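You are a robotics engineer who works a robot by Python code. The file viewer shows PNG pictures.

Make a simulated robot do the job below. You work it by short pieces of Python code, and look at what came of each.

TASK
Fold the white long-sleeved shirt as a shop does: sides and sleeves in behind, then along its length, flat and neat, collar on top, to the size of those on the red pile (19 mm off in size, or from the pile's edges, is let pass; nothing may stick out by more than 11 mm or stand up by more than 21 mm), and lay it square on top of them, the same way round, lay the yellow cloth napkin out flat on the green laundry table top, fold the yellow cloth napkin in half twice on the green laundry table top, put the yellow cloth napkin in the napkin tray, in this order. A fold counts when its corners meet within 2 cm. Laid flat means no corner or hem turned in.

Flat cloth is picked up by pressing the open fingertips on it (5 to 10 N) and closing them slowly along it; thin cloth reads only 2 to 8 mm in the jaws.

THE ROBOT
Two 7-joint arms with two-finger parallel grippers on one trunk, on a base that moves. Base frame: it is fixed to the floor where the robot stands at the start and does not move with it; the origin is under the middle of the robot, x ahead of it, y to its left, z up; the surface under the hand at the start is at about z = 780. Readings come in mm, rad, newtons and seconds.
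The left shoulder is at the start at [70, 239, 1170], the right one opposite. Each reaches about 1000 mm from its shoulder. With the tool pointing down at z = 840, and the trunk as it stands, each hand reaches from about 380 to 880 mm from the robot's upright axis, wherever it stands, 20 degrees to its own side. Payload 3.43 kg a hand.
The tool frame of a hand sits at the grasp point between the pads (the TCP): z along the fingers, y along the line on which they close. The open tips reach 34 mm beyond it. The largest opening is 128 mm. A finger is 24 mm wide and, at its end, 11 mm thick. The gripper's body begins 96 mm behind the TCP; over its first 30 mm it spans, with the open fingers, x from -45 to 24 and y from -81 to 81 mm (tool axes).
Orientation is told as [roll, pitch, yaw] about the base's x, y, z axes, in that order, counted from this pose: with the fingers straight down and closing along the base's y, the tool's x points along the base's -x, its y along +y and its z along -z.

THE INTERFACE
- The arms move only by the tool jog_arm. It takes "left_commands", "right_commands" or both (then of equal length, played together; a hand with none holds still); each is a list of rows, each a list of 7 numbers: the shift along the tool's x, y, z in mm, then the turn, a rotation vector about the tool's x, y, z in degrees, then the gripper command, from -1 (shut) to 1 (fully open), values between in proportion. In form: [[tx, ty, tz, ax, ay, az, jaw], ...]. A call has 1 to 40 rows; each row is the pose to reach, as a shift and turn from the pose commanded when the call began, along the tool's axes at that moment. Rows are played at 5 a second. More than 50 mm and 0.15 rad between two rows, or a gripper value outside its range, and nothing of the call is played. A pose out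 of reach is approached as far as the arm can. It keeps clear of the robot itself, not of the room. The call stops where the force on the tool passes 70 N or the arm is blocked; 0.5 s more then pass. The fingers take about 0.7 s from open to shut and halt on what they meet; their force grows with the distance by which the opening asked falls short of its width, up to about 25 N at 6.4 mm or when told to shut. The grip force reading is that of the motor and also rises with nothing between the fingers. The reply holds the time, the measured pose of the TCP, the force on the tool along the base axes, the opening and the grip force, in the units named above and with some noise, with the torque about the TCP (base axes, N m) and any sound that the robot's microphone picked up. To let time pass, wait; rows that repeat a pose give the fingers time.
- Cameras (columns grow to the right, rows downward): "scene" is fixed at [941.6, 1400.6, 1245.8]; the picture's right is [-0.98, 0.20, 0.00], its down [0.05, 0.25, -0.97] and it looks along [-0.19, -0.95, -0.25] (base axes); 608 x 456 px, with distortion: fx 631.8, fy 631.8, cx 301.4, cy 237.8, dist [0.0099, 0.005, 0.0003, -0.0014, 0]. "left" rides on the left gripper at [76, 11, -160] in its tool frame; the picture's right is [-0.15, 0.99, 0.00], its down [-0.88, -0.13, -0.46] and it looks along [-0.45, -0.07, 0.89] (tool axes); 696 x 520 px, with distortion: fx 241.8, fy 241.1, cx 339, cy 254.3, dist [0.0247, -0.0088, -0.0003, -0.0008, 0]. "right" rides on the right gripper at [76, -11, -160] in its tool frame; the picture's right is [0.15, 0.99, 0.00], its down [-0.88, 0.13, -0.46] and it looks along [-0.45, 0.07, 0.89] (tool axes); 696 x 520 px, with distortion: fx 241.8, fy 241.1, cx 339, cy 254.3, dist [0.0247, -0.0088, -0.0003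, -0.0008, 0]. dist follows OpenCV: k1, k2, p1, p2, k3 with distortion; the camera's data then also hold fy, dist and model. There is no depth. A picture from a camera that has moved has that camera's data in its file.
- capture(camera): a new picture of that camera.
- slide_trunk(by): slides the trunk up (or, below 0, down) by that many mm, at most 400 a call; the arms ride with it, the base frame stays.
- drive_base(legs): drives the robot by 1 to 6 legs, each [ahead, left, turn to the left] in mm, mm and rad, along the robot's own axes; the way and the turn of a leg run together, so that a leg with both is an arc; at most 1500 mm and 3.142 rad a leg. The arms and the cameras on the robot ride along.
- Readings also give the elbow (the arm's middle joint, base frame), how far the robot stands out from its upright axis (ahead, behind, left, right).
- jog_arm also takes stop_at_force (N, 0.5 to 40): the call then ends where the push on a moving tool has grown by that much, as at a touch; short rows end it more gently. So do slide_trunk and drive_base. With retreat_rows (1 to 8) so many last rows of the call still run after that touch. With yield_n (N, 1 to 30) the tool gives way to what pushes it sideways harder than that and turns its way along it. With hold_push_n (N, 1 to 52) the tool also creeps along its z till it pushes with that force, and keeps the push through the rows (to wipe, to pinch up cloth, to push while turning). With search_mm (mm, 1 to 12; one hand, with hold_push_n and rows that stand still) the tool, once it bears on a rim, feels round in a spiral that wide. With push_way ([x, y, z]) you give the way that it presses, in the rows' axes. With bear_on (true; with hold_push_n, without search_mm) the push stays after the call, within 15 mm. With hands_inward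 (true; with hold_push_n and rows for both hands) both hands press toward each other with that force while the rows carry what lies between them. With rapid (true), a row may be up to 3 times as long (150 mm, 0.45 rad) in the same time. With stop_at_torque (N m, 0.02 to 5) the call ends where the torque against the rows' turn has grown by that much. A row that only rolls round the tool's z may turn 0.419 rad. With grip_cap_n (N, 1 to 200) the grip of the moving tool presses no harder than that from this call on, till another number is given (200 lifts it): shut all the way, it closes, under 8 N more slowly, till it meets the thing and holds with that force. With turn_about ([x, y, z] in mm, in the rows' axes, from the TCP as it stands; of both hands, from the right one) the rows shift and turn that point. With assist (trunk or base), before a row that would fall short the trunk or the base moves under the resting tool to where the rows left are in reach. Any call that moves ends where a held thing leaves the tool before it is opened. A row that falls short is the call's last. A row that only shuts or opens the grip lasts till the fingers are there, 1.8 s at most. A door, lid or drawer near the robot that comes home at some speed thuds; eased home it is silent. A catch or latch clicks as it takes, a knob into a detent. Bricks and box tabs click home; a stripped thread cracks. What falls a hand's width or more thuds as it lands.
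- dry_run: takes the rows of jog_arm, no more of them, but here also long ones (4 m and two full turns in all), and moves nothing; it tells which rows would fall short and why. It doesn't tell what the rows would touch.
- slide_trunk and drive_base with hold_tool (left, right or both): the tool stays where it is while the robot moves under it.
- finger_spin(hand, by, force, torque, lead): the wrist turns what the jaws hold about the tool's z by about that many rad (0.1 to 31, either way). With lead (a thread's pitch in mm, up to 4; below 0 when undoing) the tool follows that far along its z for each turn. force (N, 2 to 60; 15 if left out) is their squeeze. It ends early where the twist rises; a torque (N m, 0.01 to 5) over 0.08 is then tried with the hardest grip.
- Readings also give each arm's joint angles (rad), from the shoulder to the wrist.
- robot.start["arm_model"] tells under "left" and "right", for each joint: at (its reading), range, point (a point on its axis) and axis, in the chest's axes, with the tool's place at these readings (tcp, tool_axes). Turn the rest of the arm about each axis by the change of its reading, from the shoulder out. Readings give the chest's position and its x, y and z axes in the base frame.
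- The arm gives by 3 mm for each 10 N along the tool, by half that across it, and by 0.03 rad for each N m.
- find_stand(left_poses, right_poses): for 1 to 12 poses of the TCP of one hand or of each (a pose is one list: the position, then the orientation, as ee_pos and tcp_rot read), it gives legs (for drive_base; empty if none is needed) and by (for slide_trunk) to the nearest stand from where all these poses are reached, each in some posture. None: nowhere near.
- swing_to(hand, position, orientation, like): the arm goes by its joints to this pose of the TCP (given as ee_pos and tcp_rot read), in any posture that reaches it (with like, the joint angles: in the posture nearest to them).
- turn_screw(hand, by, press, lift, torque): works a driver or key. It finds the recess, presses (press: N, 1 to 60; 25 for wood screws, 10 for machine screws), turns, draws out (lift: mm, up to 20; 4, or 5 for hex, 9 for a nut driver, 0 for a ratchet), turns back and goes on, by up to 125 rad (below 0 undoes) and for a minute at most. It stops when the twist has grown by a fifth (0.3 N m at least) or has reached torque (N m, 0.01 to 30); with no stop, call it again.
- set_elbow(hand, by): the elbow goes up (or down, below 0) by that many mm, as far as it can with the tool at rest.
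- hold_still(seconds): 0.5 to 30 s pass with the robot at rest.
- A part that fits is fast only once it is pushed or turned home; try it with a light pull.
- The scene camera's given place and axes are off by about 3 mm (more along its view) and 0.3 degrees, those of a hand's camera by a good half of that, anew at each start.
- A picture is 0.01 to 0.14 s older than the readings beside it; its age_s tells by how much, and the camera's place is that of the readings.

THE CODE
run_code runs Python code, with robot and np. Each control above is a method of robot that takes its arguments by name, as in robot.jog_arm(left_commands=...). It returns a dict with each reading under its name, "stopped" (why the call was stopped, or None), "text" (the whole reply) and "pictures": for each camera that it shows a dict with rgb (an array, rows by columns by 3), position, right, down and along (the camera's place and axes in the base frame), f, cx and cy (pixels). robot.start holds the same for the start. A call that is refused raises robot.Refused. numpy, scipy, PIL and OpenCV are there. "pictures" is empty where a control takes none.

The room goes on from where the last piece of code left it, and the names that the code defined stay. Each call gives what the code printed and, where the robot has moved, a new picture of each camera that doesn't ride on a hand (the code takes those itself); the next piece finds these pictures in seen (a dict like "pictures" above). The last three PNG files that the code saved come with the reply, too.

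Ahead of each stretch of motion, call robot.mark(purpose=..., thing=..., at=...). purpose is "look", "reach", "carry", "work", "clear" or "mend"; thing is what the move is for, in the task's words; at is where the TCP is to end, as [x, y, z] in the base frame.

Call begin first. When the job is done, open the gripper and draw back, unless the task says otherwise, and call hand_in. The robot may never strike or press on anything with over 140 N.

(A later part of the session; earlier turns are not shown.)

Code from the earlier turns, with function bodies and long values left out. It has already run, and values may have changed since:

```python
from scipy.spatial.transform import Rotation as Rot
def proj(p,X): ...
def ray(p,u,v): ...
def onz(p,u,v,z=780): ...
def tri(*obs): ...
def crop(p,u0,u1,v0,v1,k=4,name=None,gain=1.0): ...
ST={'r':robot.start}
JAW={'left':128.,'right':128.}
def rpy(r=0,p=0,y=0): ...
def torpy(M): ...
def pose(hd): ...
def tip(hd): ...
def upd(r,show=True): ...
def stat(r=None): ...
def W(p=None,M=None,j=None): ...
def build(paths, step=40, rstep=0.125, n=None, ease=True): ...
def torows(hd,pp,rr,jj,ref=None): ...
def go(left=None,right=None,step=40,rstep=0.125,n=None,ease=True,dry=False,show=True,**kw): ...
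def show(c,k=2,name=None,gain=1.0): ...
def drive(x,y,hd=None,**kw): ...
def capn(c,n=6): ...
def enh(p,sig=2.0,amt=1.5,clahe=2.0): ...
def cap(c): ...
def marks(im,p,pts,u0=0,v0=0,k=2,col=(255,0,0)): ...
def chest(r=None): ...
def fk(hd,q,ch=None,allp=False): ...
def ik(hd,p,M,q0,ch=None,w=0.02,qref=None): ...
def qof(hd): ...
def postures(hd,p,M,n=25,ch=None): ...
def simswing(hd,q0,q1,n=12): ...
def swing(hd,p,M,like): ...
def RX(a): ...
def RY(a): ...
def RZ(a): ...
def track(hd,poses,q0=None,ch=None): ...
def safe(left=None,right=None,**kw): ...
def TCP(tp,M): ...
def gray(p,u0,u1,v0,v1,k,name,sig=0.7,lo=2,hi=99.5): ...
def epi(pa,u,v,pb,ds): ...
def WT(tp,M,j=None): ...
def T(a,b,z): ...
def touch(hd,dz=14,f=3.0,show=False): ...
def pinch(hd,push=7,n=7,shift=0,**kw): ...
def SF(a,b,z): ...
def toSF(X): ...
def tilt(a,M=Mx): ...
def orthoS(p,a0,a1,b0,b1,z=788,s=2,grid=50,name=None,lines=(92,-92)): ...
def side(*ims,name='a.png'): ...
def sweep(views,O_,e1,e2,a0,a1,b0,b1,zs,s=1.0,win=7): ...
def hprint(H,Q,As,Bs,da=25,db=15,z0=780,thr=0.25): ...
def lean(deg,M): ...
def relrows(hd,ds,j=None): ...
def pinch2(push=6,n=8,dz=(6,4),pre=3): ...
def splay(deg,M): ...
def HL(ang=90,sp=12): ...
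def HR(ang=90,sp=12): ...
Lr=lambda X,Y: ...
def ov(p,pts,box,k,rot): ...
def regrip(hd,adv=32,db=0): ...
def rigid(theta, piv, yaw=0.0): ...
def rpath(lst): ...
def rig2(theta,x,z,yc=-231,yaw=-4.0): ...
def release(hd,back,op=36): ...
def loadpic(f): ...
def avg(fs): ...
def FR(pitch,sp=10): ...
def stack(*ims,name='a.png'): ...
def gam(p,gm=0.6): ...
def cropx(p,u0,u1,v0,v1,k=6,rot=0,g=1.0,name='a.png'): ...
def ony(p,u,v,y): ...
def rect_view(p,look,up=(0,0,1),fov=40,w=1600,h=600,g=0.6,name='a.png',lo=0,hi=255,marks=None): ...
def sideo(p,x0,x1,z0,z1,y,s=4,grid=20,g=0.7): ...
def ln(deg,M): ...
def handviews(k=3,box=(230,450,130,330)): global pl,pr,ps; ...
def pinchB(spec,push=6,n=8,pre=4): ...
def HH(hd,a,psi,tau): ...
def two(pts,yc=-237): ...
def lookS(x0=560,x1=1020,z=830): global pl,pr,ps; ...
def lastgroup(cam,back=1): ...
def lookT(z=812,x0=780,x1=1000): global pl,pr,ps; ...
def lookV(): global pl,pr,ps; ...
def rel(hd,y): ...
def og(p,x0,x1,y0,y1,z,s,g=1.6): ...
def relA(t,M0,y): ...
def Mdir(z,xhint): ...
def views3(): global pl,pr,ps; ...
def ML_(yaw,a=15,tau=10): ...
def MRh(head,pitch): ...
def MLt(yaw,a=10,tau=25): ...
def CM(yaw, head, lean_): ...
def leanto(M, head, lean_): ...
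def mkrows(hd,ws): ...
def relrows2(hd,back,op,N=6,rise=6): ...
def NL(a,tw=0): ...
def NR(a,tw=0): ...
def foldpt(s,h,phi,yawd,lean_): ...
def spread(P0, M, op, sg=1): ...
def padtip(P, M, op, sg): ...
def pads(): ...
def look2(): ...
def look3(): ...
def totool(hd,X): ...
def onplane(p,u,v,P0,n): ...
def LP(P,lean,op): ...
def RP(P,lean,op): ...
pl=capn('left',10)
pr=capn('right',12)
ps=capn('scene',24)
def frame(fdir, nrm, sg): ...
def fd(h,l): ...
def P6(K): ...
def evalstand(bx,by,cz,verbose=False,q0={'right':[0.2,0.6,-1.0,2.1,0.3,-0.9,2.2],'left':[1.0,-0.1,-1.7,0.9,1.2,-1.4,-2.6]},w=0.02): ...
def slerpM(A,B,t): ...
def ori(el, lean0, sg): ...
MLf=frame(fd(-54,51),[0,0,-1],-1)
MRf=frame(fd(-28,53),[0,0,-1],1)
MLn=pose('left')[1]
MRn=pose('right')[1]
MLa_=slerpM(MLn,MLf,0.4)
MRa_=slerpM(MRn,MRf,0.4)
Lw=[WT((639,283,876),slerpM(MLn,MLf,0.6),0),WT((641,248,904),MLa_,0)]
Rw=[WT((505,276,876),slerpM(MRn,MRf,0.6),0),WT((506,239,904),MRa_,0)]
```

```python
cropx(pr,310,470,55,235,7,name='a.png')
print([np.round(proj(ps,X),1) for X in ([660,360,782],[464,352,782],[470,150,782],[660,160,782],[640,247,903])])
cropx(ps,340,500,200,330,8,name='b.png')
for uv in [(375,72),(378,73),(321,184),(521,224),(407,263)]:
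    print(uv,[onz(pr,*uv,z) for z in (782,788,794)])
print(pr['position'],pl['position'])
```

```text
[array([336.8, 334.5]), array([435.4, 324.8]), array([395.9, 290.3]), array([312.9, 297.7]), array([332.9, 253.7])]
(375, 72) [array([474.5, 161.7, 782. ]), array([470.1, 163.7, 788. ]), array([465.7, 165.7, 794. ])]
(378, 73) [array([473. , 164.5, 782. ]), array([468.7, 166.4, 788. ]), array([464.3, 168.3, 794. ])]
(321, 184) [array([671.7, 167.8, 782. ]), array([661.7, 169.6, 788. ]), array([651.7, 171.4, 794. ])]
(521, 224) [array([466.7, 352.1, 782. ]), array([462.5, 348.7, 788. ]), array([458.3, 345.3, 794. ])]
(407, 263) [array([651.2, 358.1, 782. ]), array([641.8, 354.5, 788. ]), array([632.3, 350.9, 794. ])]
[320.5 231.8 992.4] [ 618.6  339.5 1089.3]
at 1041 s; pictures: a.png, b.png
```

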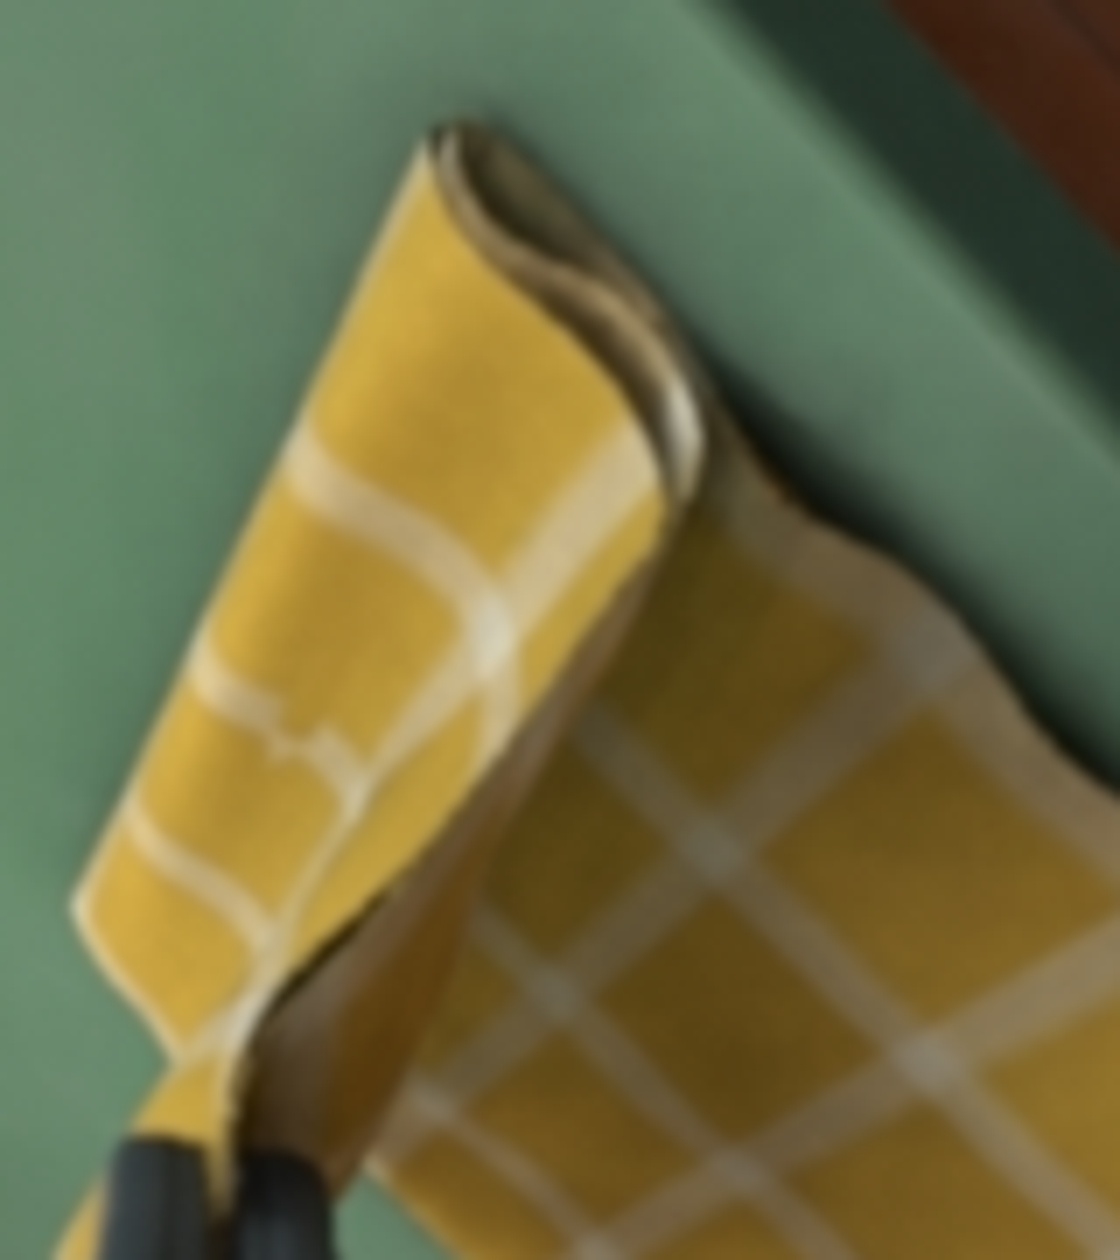

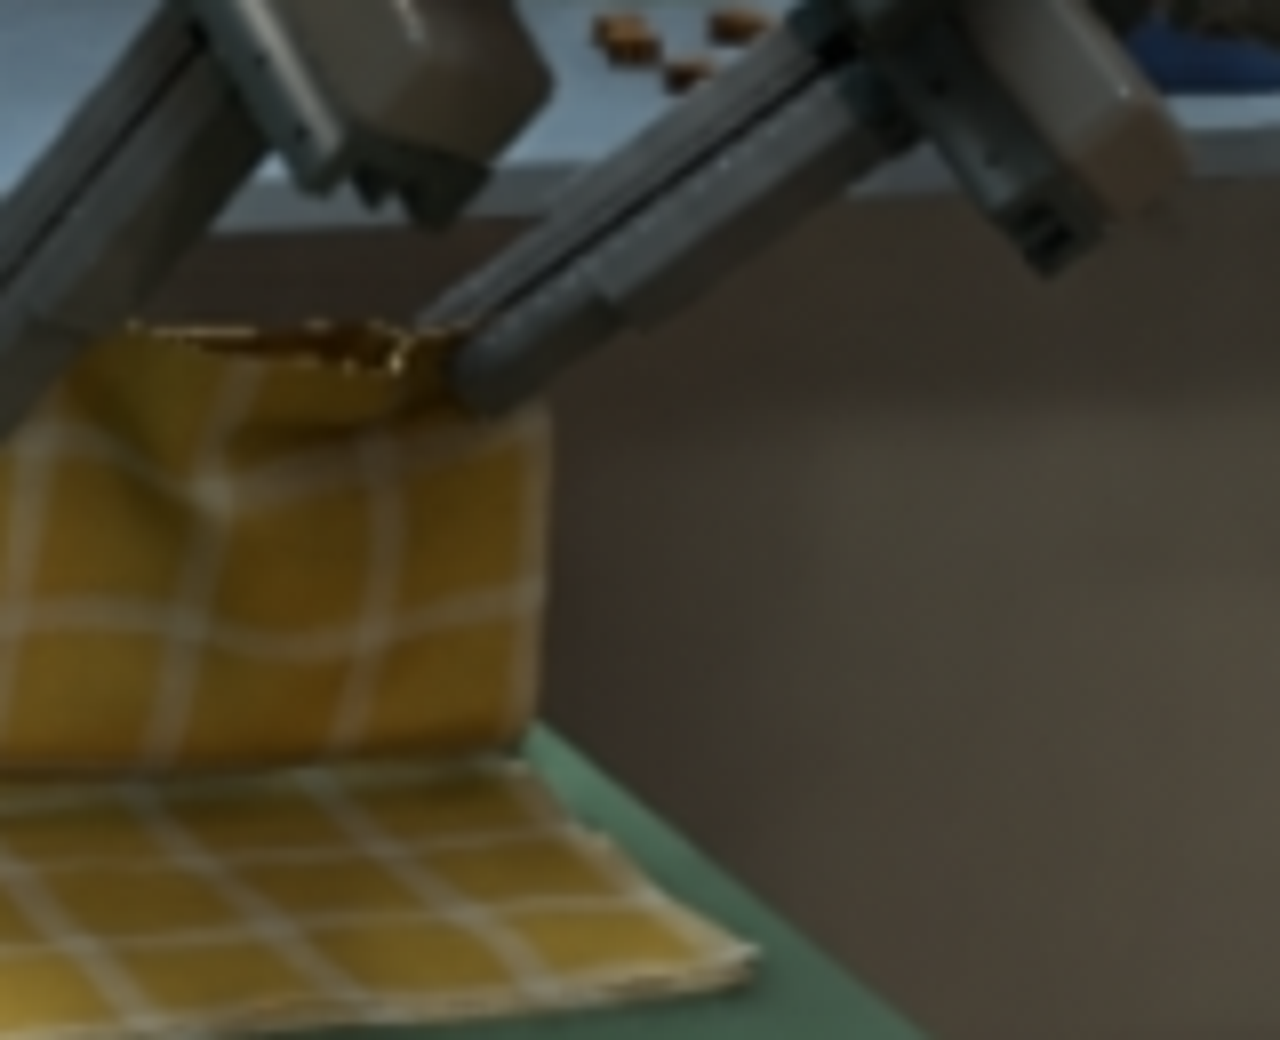

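```python
for uv in [(401.4,118.6),(380,146),(360,168),(336,206)]:
    print(uv,[onz(pr,*uv,z) for z in (788,794,800)])
robot.mark(purpose='work',thing='yellow cloth napkin',at=[630,315,865])
Ml=lambda t: slerpM(MLn,MLf,t); Mr=lambda t: slerpM(MRn,MRf,t)
r=safe(left=[WT((640,275,877),Ml(0.6)),WT((639,303,846),Ml(0.8))],right=[WT((506,265,874),Mr(0.6)),WT((504,295,844),Mr(0.8))],step=14)
print(tip('left'),tip('right'))
views3()
```

```text
(401.4, 118.6) [array([480.5, 205.8, 788. ]), array([475.8, 206.6, 794. ]), array([471.1, 207.3, 800. ])]
(380, 146) [array([520.5, 205.9, 788. ]), array([514.7, 206.6, 794. ]), array([508.8, 207.4, 800. ])]
(360, 168) [array([567.8, 203.2, 788. ]), array([560.6, 204.1, 794. ]), array([553.3, 204.9, 800. ])]
(336, 206) [array([676.3, 210.1, 788. ]), array([665.9, 210.7, 794. ]), array([655.4, 211.3, 800. ])]
dry 8 every row is in reach
t 1043.1 stopped: None base [61.4, 251.2, 0.01] chestz 1409.0
  left [624.1, 321.8, 869.8] [45.7, 7.3, -147.7] F [-0.8, -0.6, 0.5] open 2.2 gf 15.9 elb [368.1, 737.8, 1148.8]
  right [479.3, 306.6, 867.8] [-50.4, -11.1, 55.9] F [-0.3, -0.4, -0.7] open 2.3 gf 25.1 elb [175.1, 75.2, 984.5]
  > left joints allow a turn about the tool's z of: [3.316, -4.189]
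  > right joints allow a turn about the tool's z of: [0.698, -3.491]
[639.7 302.8 846.3] [503.3 295.4 846.5]
at 1043 s; pictures: scene, a.png, b.png
```

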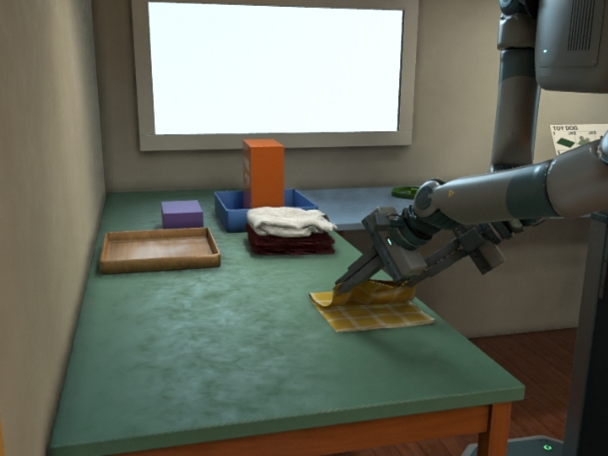

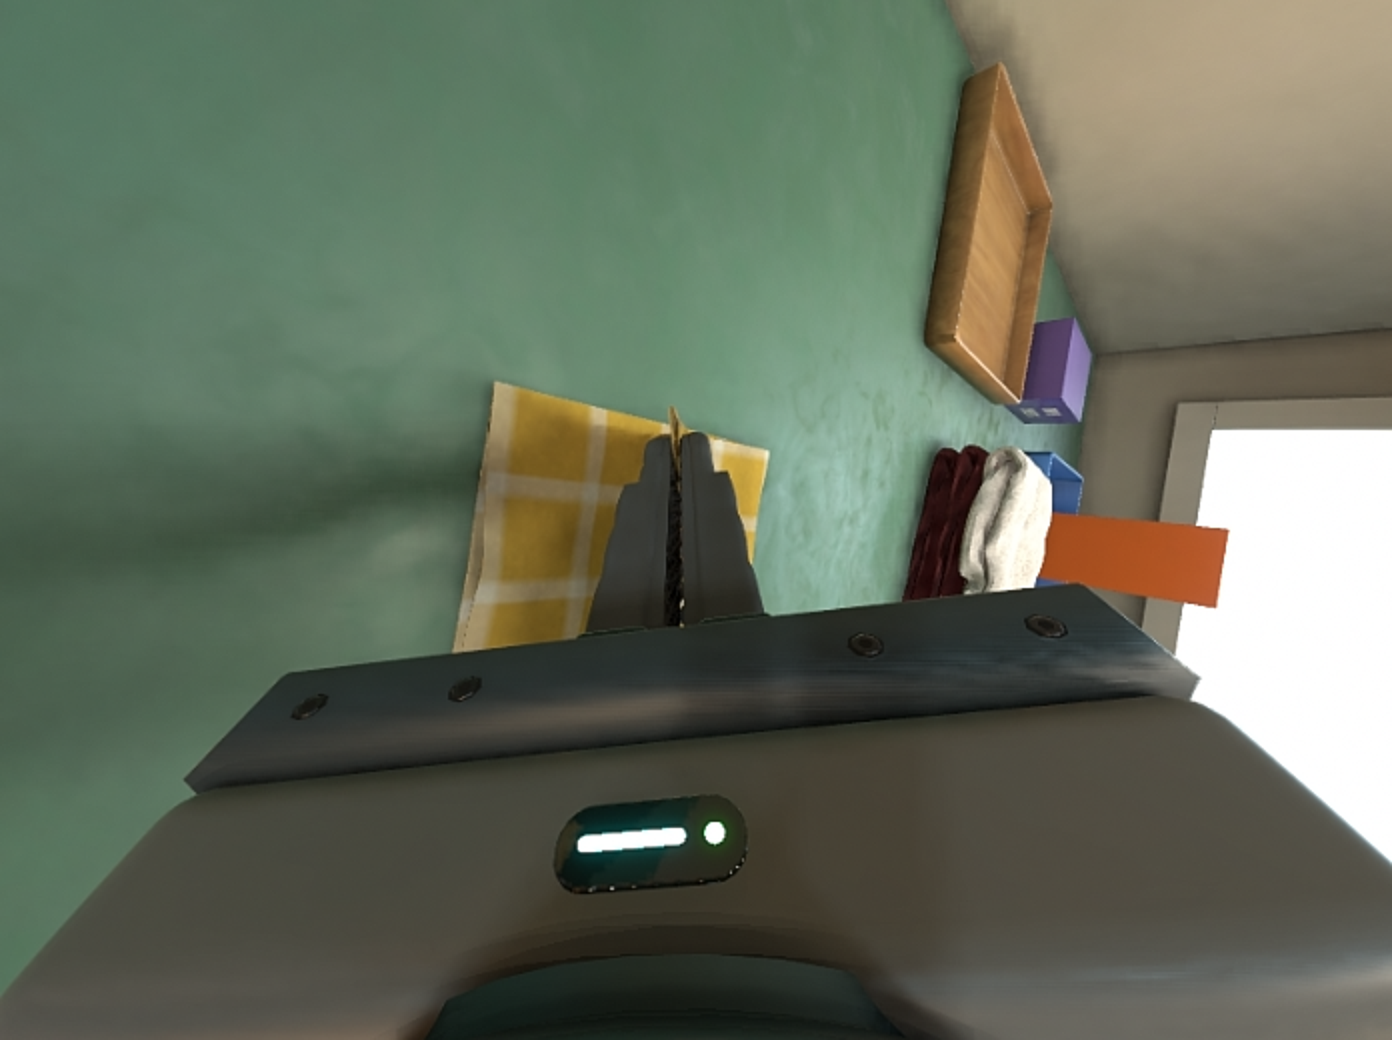

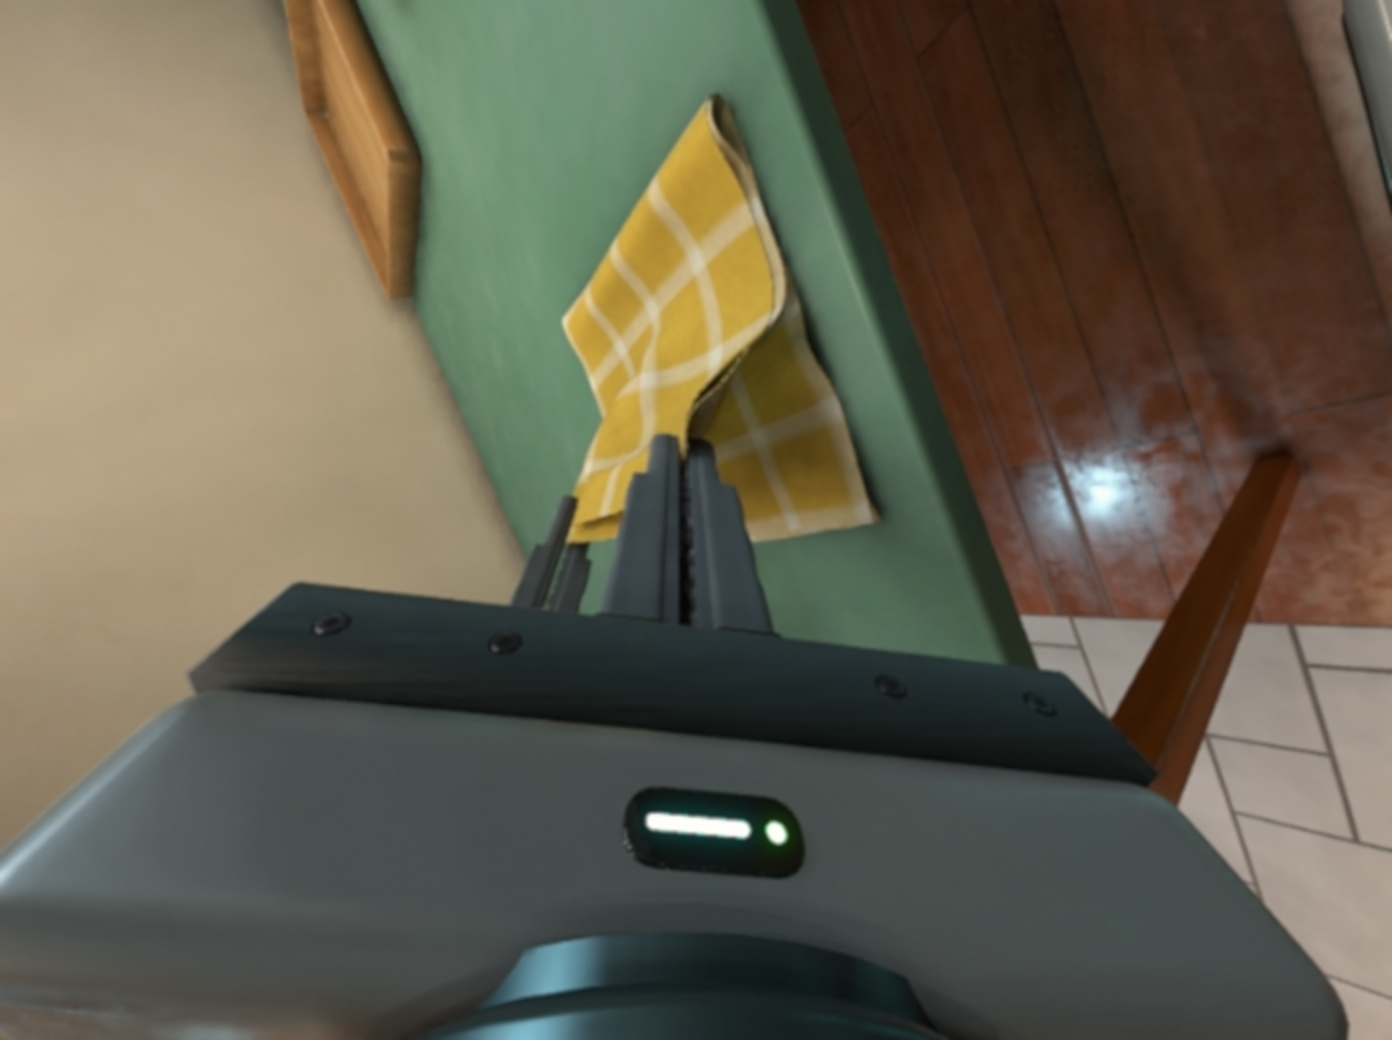

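```python
cropx(pr,270,450,35,280,5,name='a.png')
for nm,uv in [('fold near',(358,48)),('fold far',(282,160)),('s3 near',(374,106)),('s3',(348.5,132)),('s3',(326,156)),('s3 far',(297,190)),('A',(439,259))]:
    print(nm,[onz(pr,*uv,z) for z in (784,788,792,796)])
for nm,uv in [('FL',(247.5,190.5)),('fold far',(384.5,225.5))]:
    print(nm,[onz(pl,*uv,z) for z in (782,788,792)])
cropx(pl,220,400,175,335,6,name='b.png')
```

```text
fold near [array([472.3, 162.7, 784. ]), array([469.1, 165.6, 788. ]), array([465.8, 168.6, 792. ]), array([462.6, 171.6, 796. ])]
fold far [array([671.3, 167.2, 784. ]), array([663.5, 170. , 788. ]), array([655.7, 172.9, 792. ]), array([647.9, 175.8, 796. ])]
s3 near [array([475.8, 207.6, 784. ]), array([472.4, 209.6, 788. ]), array([469.1, 211.5, 792. ]), array([465.8, 213.4, 796. ])]
s3 [array([515.4, 208.4, 784. ]), array([511.2, 210.4, 788. ]), array([506.9, 212.3, 792. ]), array([502.7, 214.2, 796. ])]
s3 [array([563.8, 210.4, 784. ]), array([558.5, 212.3, 788. ]), array([553.2, 214.2, 792. ]), array([547.8, 216. , 796. ])]
s3 far [array([661.7, 217.9, 784. ]), array([654.1, 219.6, 788. ]), array([646.6, 221.3, 792. ]), array([639., 223., 796.])]
A [array([462.9, 349.5, 784. ]), array([459.9, 348.2, 788. ]), array([456.8, 346.9, 792. ]), array([453.8, 345.6, 796. ])]
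FL [array([661.8, 360. , 782. ]), array([660.5, 362.4, 788. ]), array([659.7, 363.9, 792. ])]
fold far [array([674.5, 154.1, 782. ]), array([672.9, 162.2, 788. ]), array([671.8, 167.5, 792. ])]
at 1043 s; pictures: a.png, b.png
```

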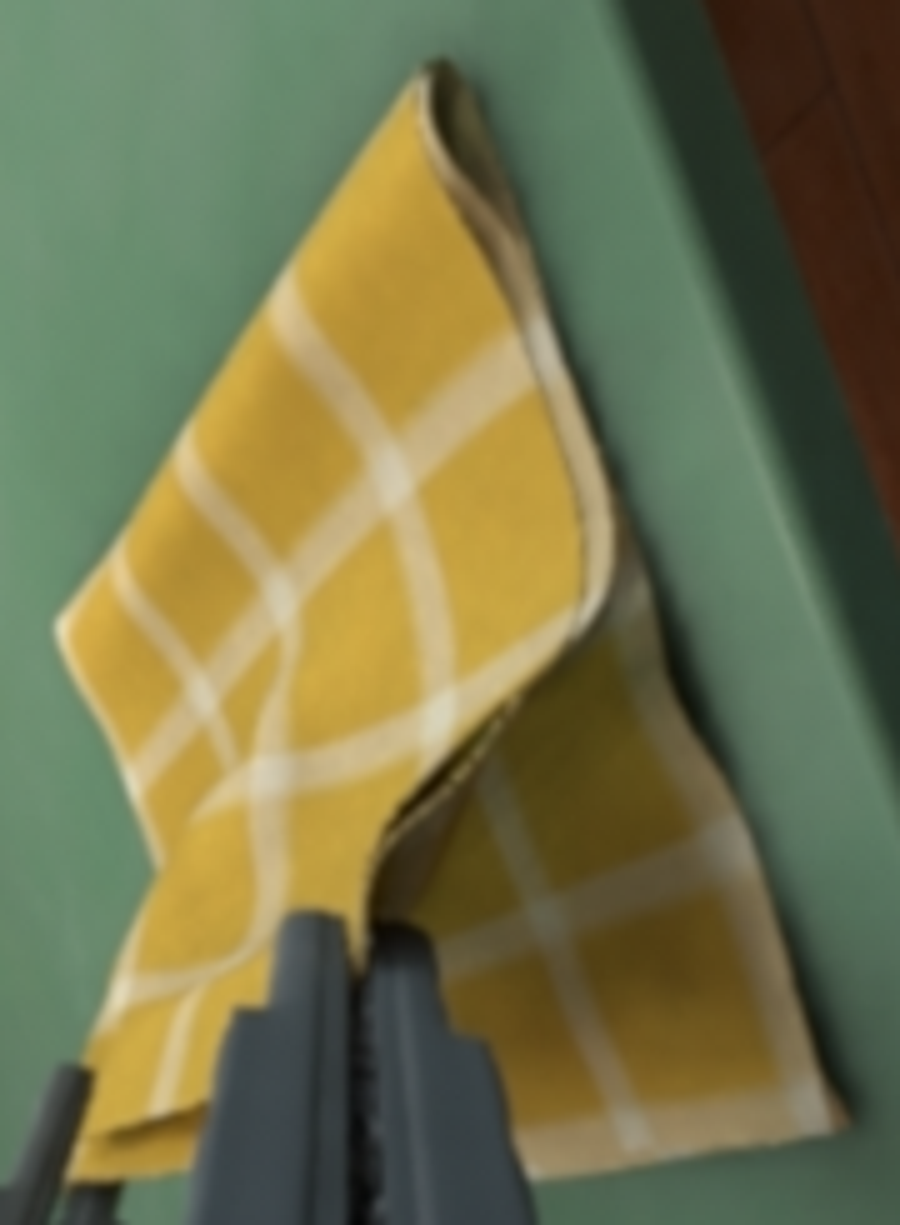

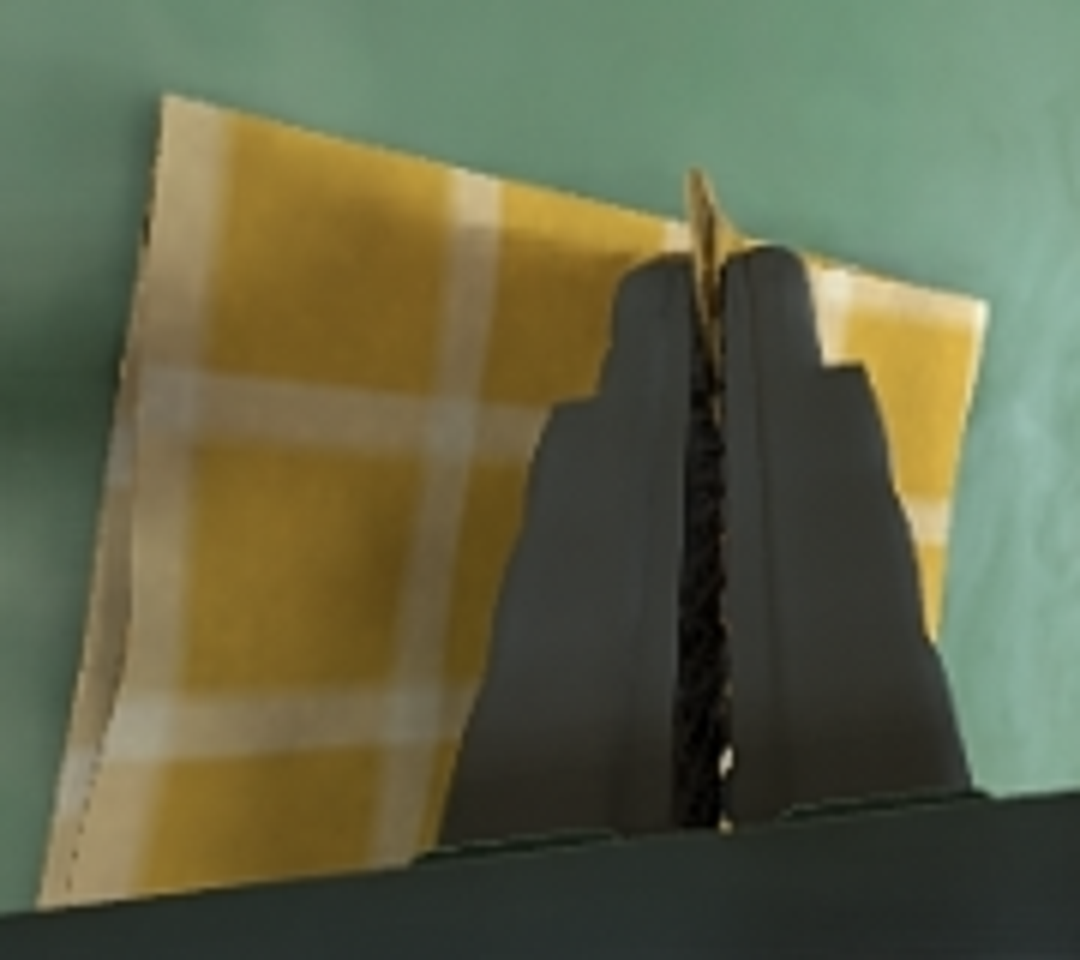

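```python
robot.mark(purpose='work',thing='yellow cloth napkin',at=TCP((638,331,799),MLf).round().tolist())
r=safe(left=[WT((638.5,320,822),Ml(0.92)),WT((637.5,331,799),MLf)],right=[WT((503,314,821),Mr(0.92)),WT((502.5,326,799),MRf)],step=12)
print(tip('left'),tip('right'))
views3()
```

```text
dry 6 every row is in reach
t 1045.4 stopped: None base [61.4, 251.2, 0.01] chestz 1409.4
  left [620.9, 351.4, 821.0] [50.9, 0.3, -143.9] F [-1.6, -0.6, 0.0] open 2.1 gf 15.6 elb [346.3, 742.9, 1134.6]
  right [479.5, 339.7, 819.8] [-52.7, 0.2, 61.8] F [1.5, -0.9, -0.1] open 2.3 gf 25.1 elb [253.0, 95.4, 1001.1]
  > left joints allow a turn about the tool's z of: [3.84, -4.712]
  > right joints allow a turn about the tool's z of: [0.0, -4.014]
[636.5 330.1 799.6] [503.3 326.9 799.2]
at 1045 s; pictures: scene, a.png, b.png
```

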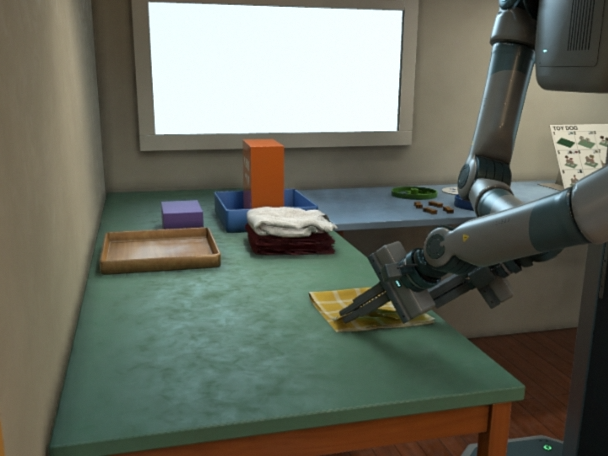

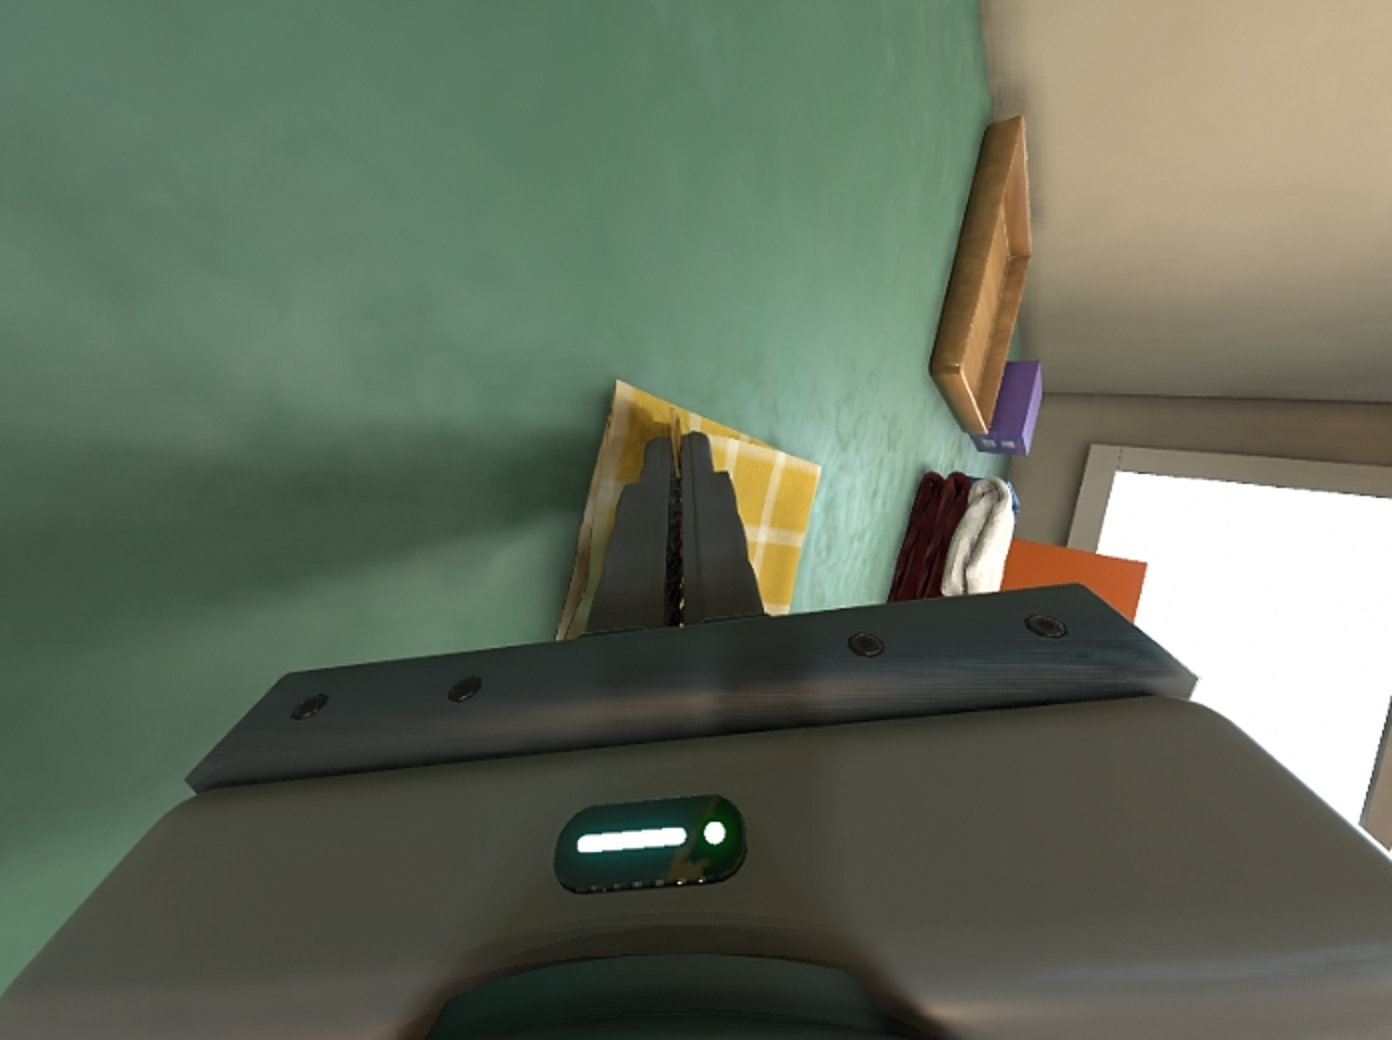

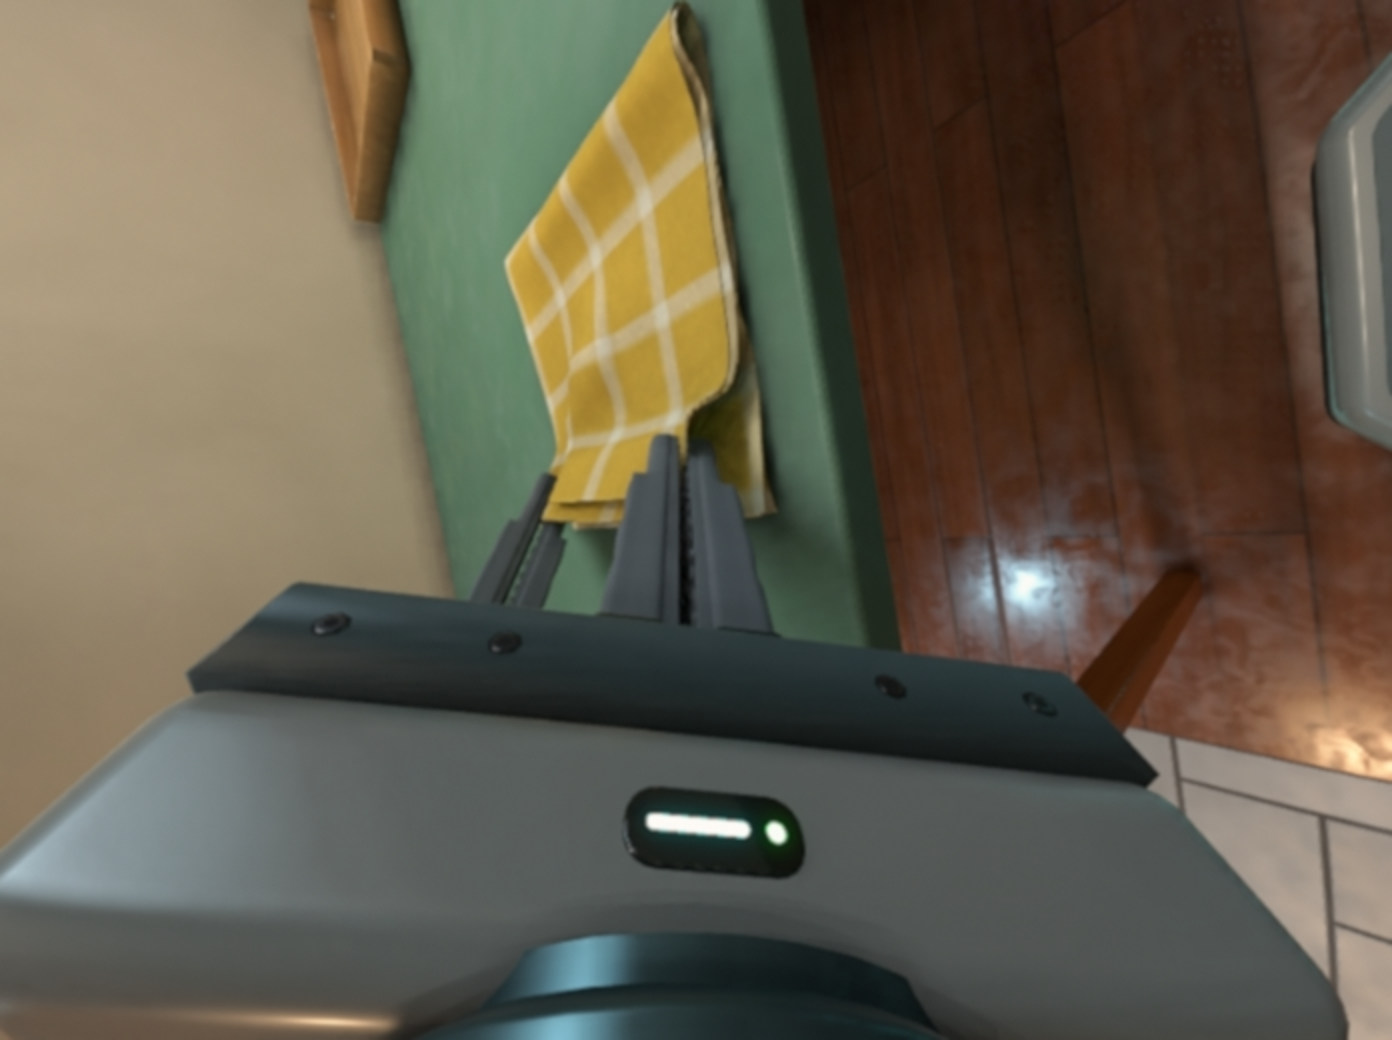

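```python
for nm,uv in [('s3 near',(351,75)),('s2 near',(361,138)),('s3 far',(266,167)),('s2 far',(275,202)),('A',(388,256))]:
    print(nm,[onz(pr,*uv,z) for z in (784,788,792)])
for nm,uv in [('FL',(308.5,190)),('fold far',(410.5,233))]:
    print(nm,[onz(pl,*uv,z) for z in (782,788,792)])
L=relrows2('left',55,18,N=7,rise=8); R=relrows2('right',62,18,N=7,rise=8)
print(robot.dry_run(left_commands=L,right_commands=R)['text'][:500])
print(np.round(L,1)); print(np.round(R,1))
```

```text
s3 near [array([475.6, 211. , 784. ]), array([471.6, 214.3, 788. ]), array([467.6, 217.7, 792. ])]
s2 near [array([474.1, 258. , 784. ]), array([470.2, 260.1, 788. ]), array([466.2, 262.1, 792. ])]
s3 far [array([662.9, 222.2, 784. ]), array([653.6, 225.2, 788. ]), array([644.3, 228.3, 792. ])]
s2 far [array([653.5, 272.4, 784. ]), array([644.5, 274. , 788. ]), array([635.4, 275.6, 792. ])]
A [array([462.7, 351.7, 784. ]), array([459.1, 351.1, 788. ]), array([455.5, 350.4, 792. ])]
FL [array([662.2, 360. , 782. ]), array([660.2, 365.2, 788. ]), array([658.9, 368.8, 792. ])]
fold far [array([679.1, 142. , 782. ]), array([676.4, 156.1, 788. ]), array([674.7, 165.4, 792. ])]
right hand would fall short: row 8, 9 (row 8: the arm would meet the robot's body; short by 5.0 mm and 0.0 rad; the last pose is in reach with the trunk moved by -650.0 mm; with assist the robot looks for a place from which the rows are in reach)
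[[  0.    4.    0.    0.    0.    0.   -0.8]
 [  0.    8.    0.    0.    0.    0.   -0.7]
 [ -0.    3.1  -6.2   0.    0.    0.   -0.7]
 [ -0.1  -1.4 -12.6   0.    0.    0.   -0.7]
 [ -0.1  -5.8 -19.2   0.    0.    0.   -0.7]
 [ -0.1  -9.8 -26.    0.    0.    0.   -0.7]
 [ -0.1 -13.6 -33.1   0.    0.    0.   -0.7]
 [ -0.2 -17.2 -40.3   0.    0.    0.   -0.7]
 [ -0.2 -20.5 -47.7   0.    0.    0.   -0.7]]
[[ -0.   -3.9   0.    0.    0.    0.   -0.8]
 [ -0.   -7.8   0.    0.    0.    0.   -0.7]
 [ -0.   -2.6  -7.1   0.    0.    0.   -0.7]
 [ -0.1   2.4 -14.5   0.    0.    0.   -0.7]
 [ -0.1   7.1 -22.    0.    0.    0.   -0.7]
 [ -0.1  11.6 -29.8   0.    0.    0.   -0.7]
 [ -0.1  15.8 -37.7   0.    0.    0.   -0.7]
 [ -0.1  19.7 -45.8   0.    0.    0.   -0.7]
 [ -0.2  23.4 -54.1   0.    0.    0.   -0.7]]
at 1045 s; pictures: scene
```

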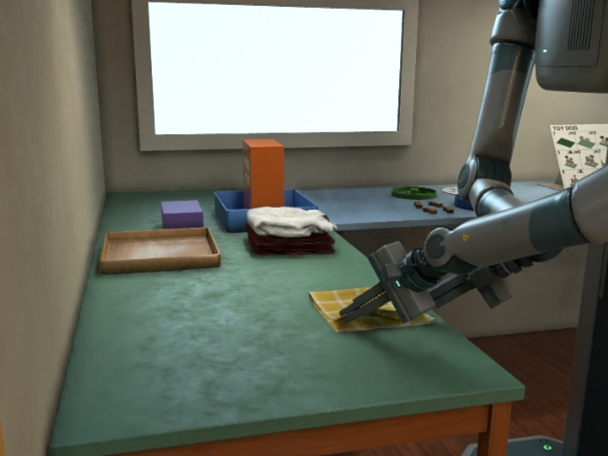

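```python
def retreat(hd,back,op,dirh,dyaw,N=7,rise=8):
    p,M=pose(hd); up=M[:,1]*np.sign(M[2,1]); o=ST['r'][hd+'_opening']; s=(op-o)/2
    t0=p+34*M[:,2]; bk=-np.array([np.cos(np.radians(dirh)),np.sin(np.radians(dirh)),0])
    ws=[(p+up*s*0.5,M,o+s),(p+up*s,M,op)]
    for t in np.linspace(0,1,N+1)[1:]:
        Mi=Rot.from_euler('z',dyaw*t,degrees=True).as_matrix()@M
        ws.append((TCP(t0+up*s+bk*back*t+np.array([0,0,rise])*t*t,Mi),Mi,op))
    return mkrows(hd,ws)
for dirh,dyaw in [(-28,10),(-28,18),(-35,14),(-20,14)]:
    R=retreat('right',62,18,dirh,dyaw)
    print(dirh,dyaw,robot.dry_run(left_commands=L,right_commands=R)['text'][:300])
```

```text
-28 10 every row is in reach
-28 18 every row is in reach
-35 14 every row is in reach
-20 14 every row is in reach
at 1045 s; pictures: scene
```

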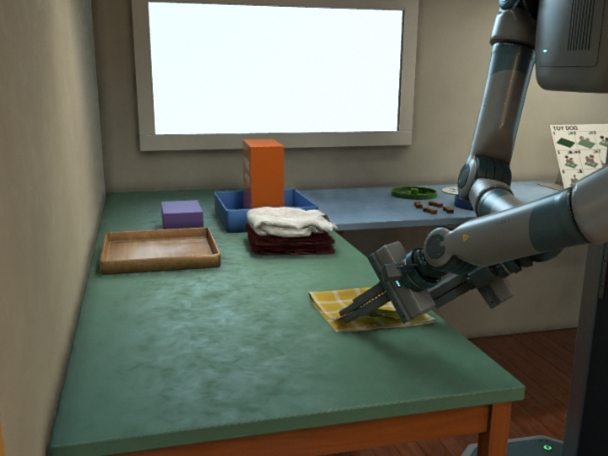

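```python
R=retreat('right',66,18,-35,14); L=retreat('left',58,18,-60,0)
r=robot.dry_run(left_commands=L,right_commands=R); print(r['text'][:300])
if 'every row is in reach' in r['text']:
    robot.mark(purpose='clear',thing='yellow cloth napkin',at=[600,400,835])
    r=robot.jog_arm(left_commands=L,right_commands=R); upd(r); JAW['left']=JAW['right']=18
    print(tip('left'),tip('right'))
    views3()
```

```text
every row is in reach
t 1047.8 stopped: None base [61.4, 251.2, 0.01] chestz 1409.2
  left [596.7, 400.2, 834.6] [51.2, 0.2, -144.0] F [-0.2, 0.0, -0.4] open 18.5 gf 0.2 elb [317.2, 785.2, 1157.0]
  right [426.1, 366.9, 834.4] [-53.0, 0.4, 76.2] F [0.3, 0.5, 0.5] open 18.1 gf 0.0 elb [237.3, 74.8, 996.4]
  > left joints allow a turn about the tool's z of: [3.84, -5.76]
  > right joints allow a turn about the tool's z of: [1.92, -3.491]
[612.3 378.8 813.3] [452.4 360.3 813.9]
at 1048 s; pictures: scene, a.png, b.png
```

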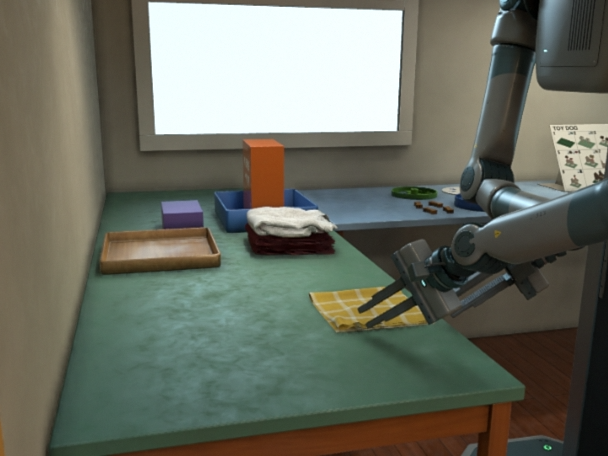

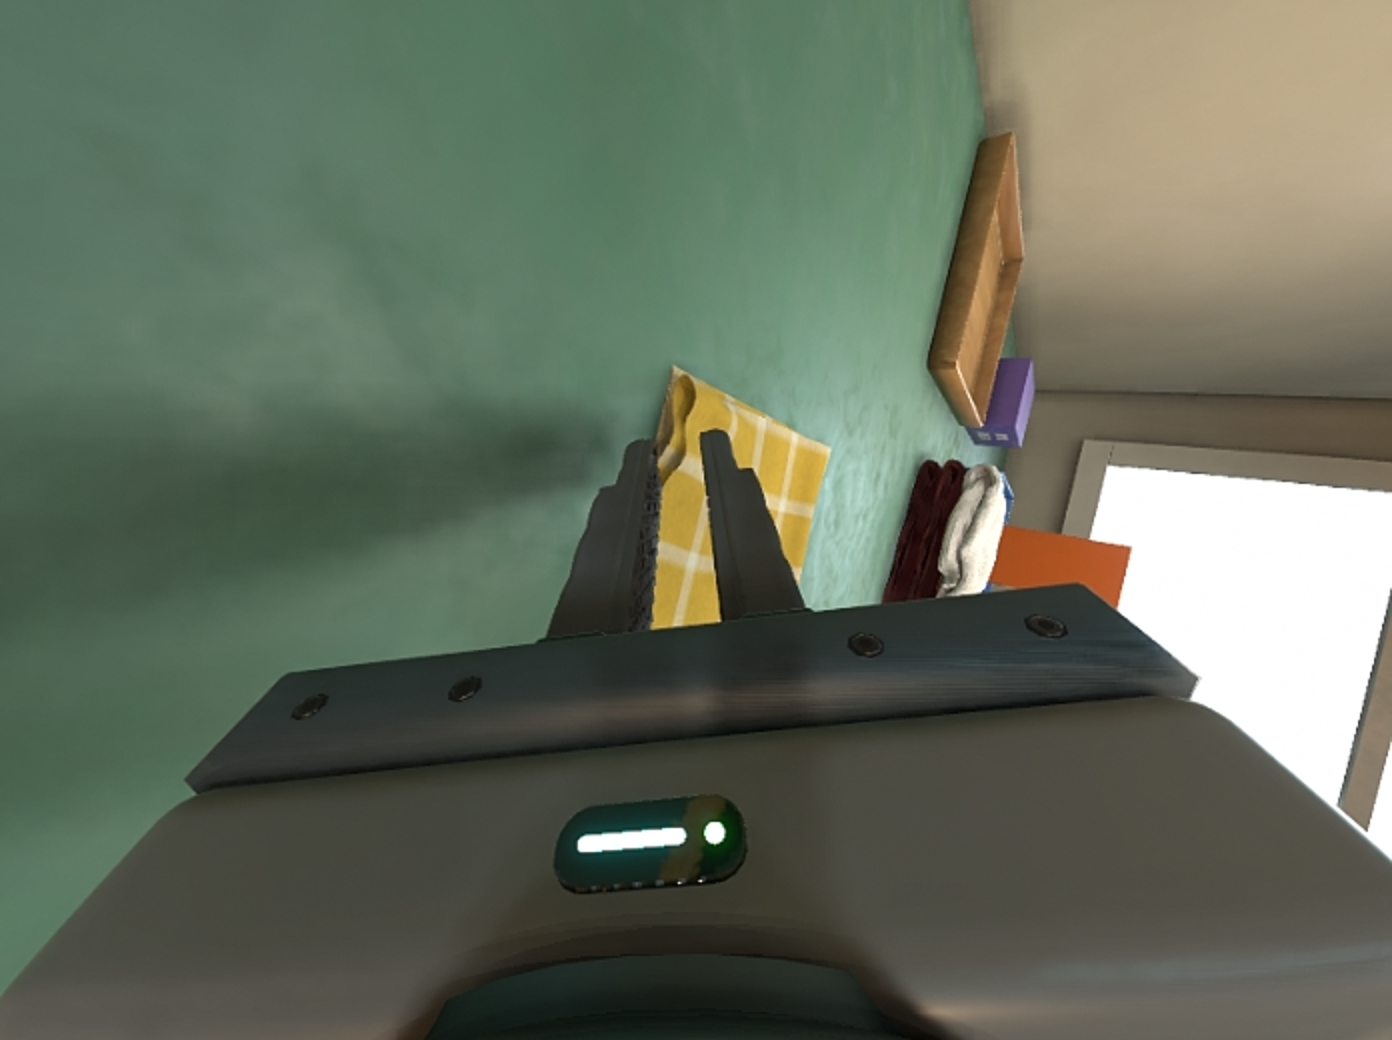

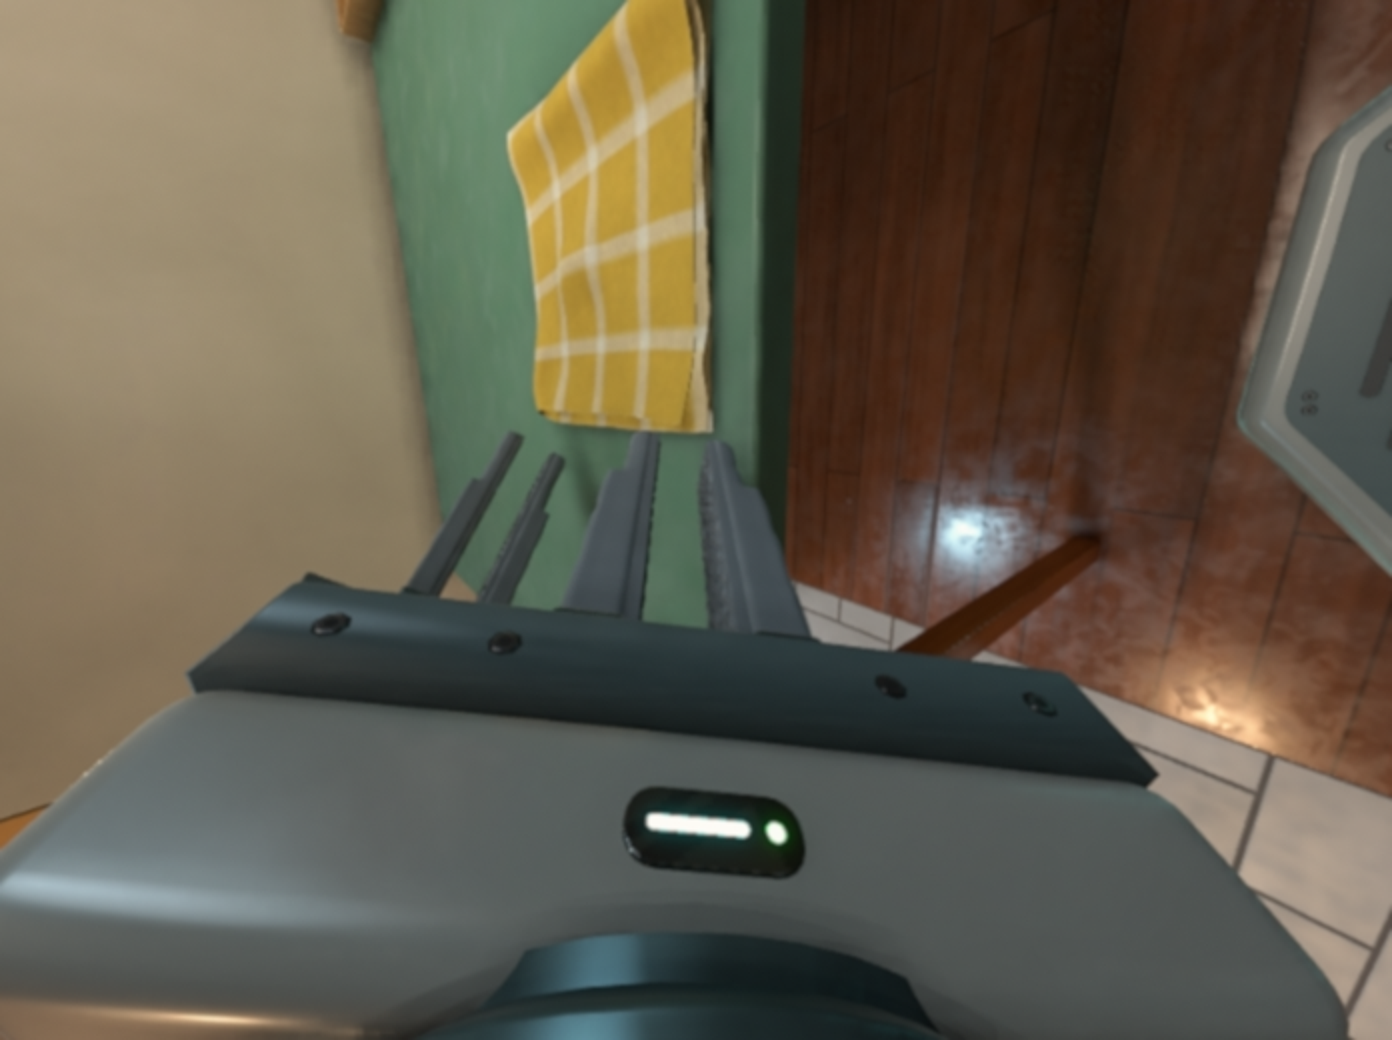

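```python
cropx(pl,305,425,170,320,8,name='a.png')
cropx(pr,245,375,130,235,10,name='b.png')
cropx(ps,300,440,275,345,10,name='c.png')
```

```text
at 1048 s; pictures: a.png, b.png, c.png
```

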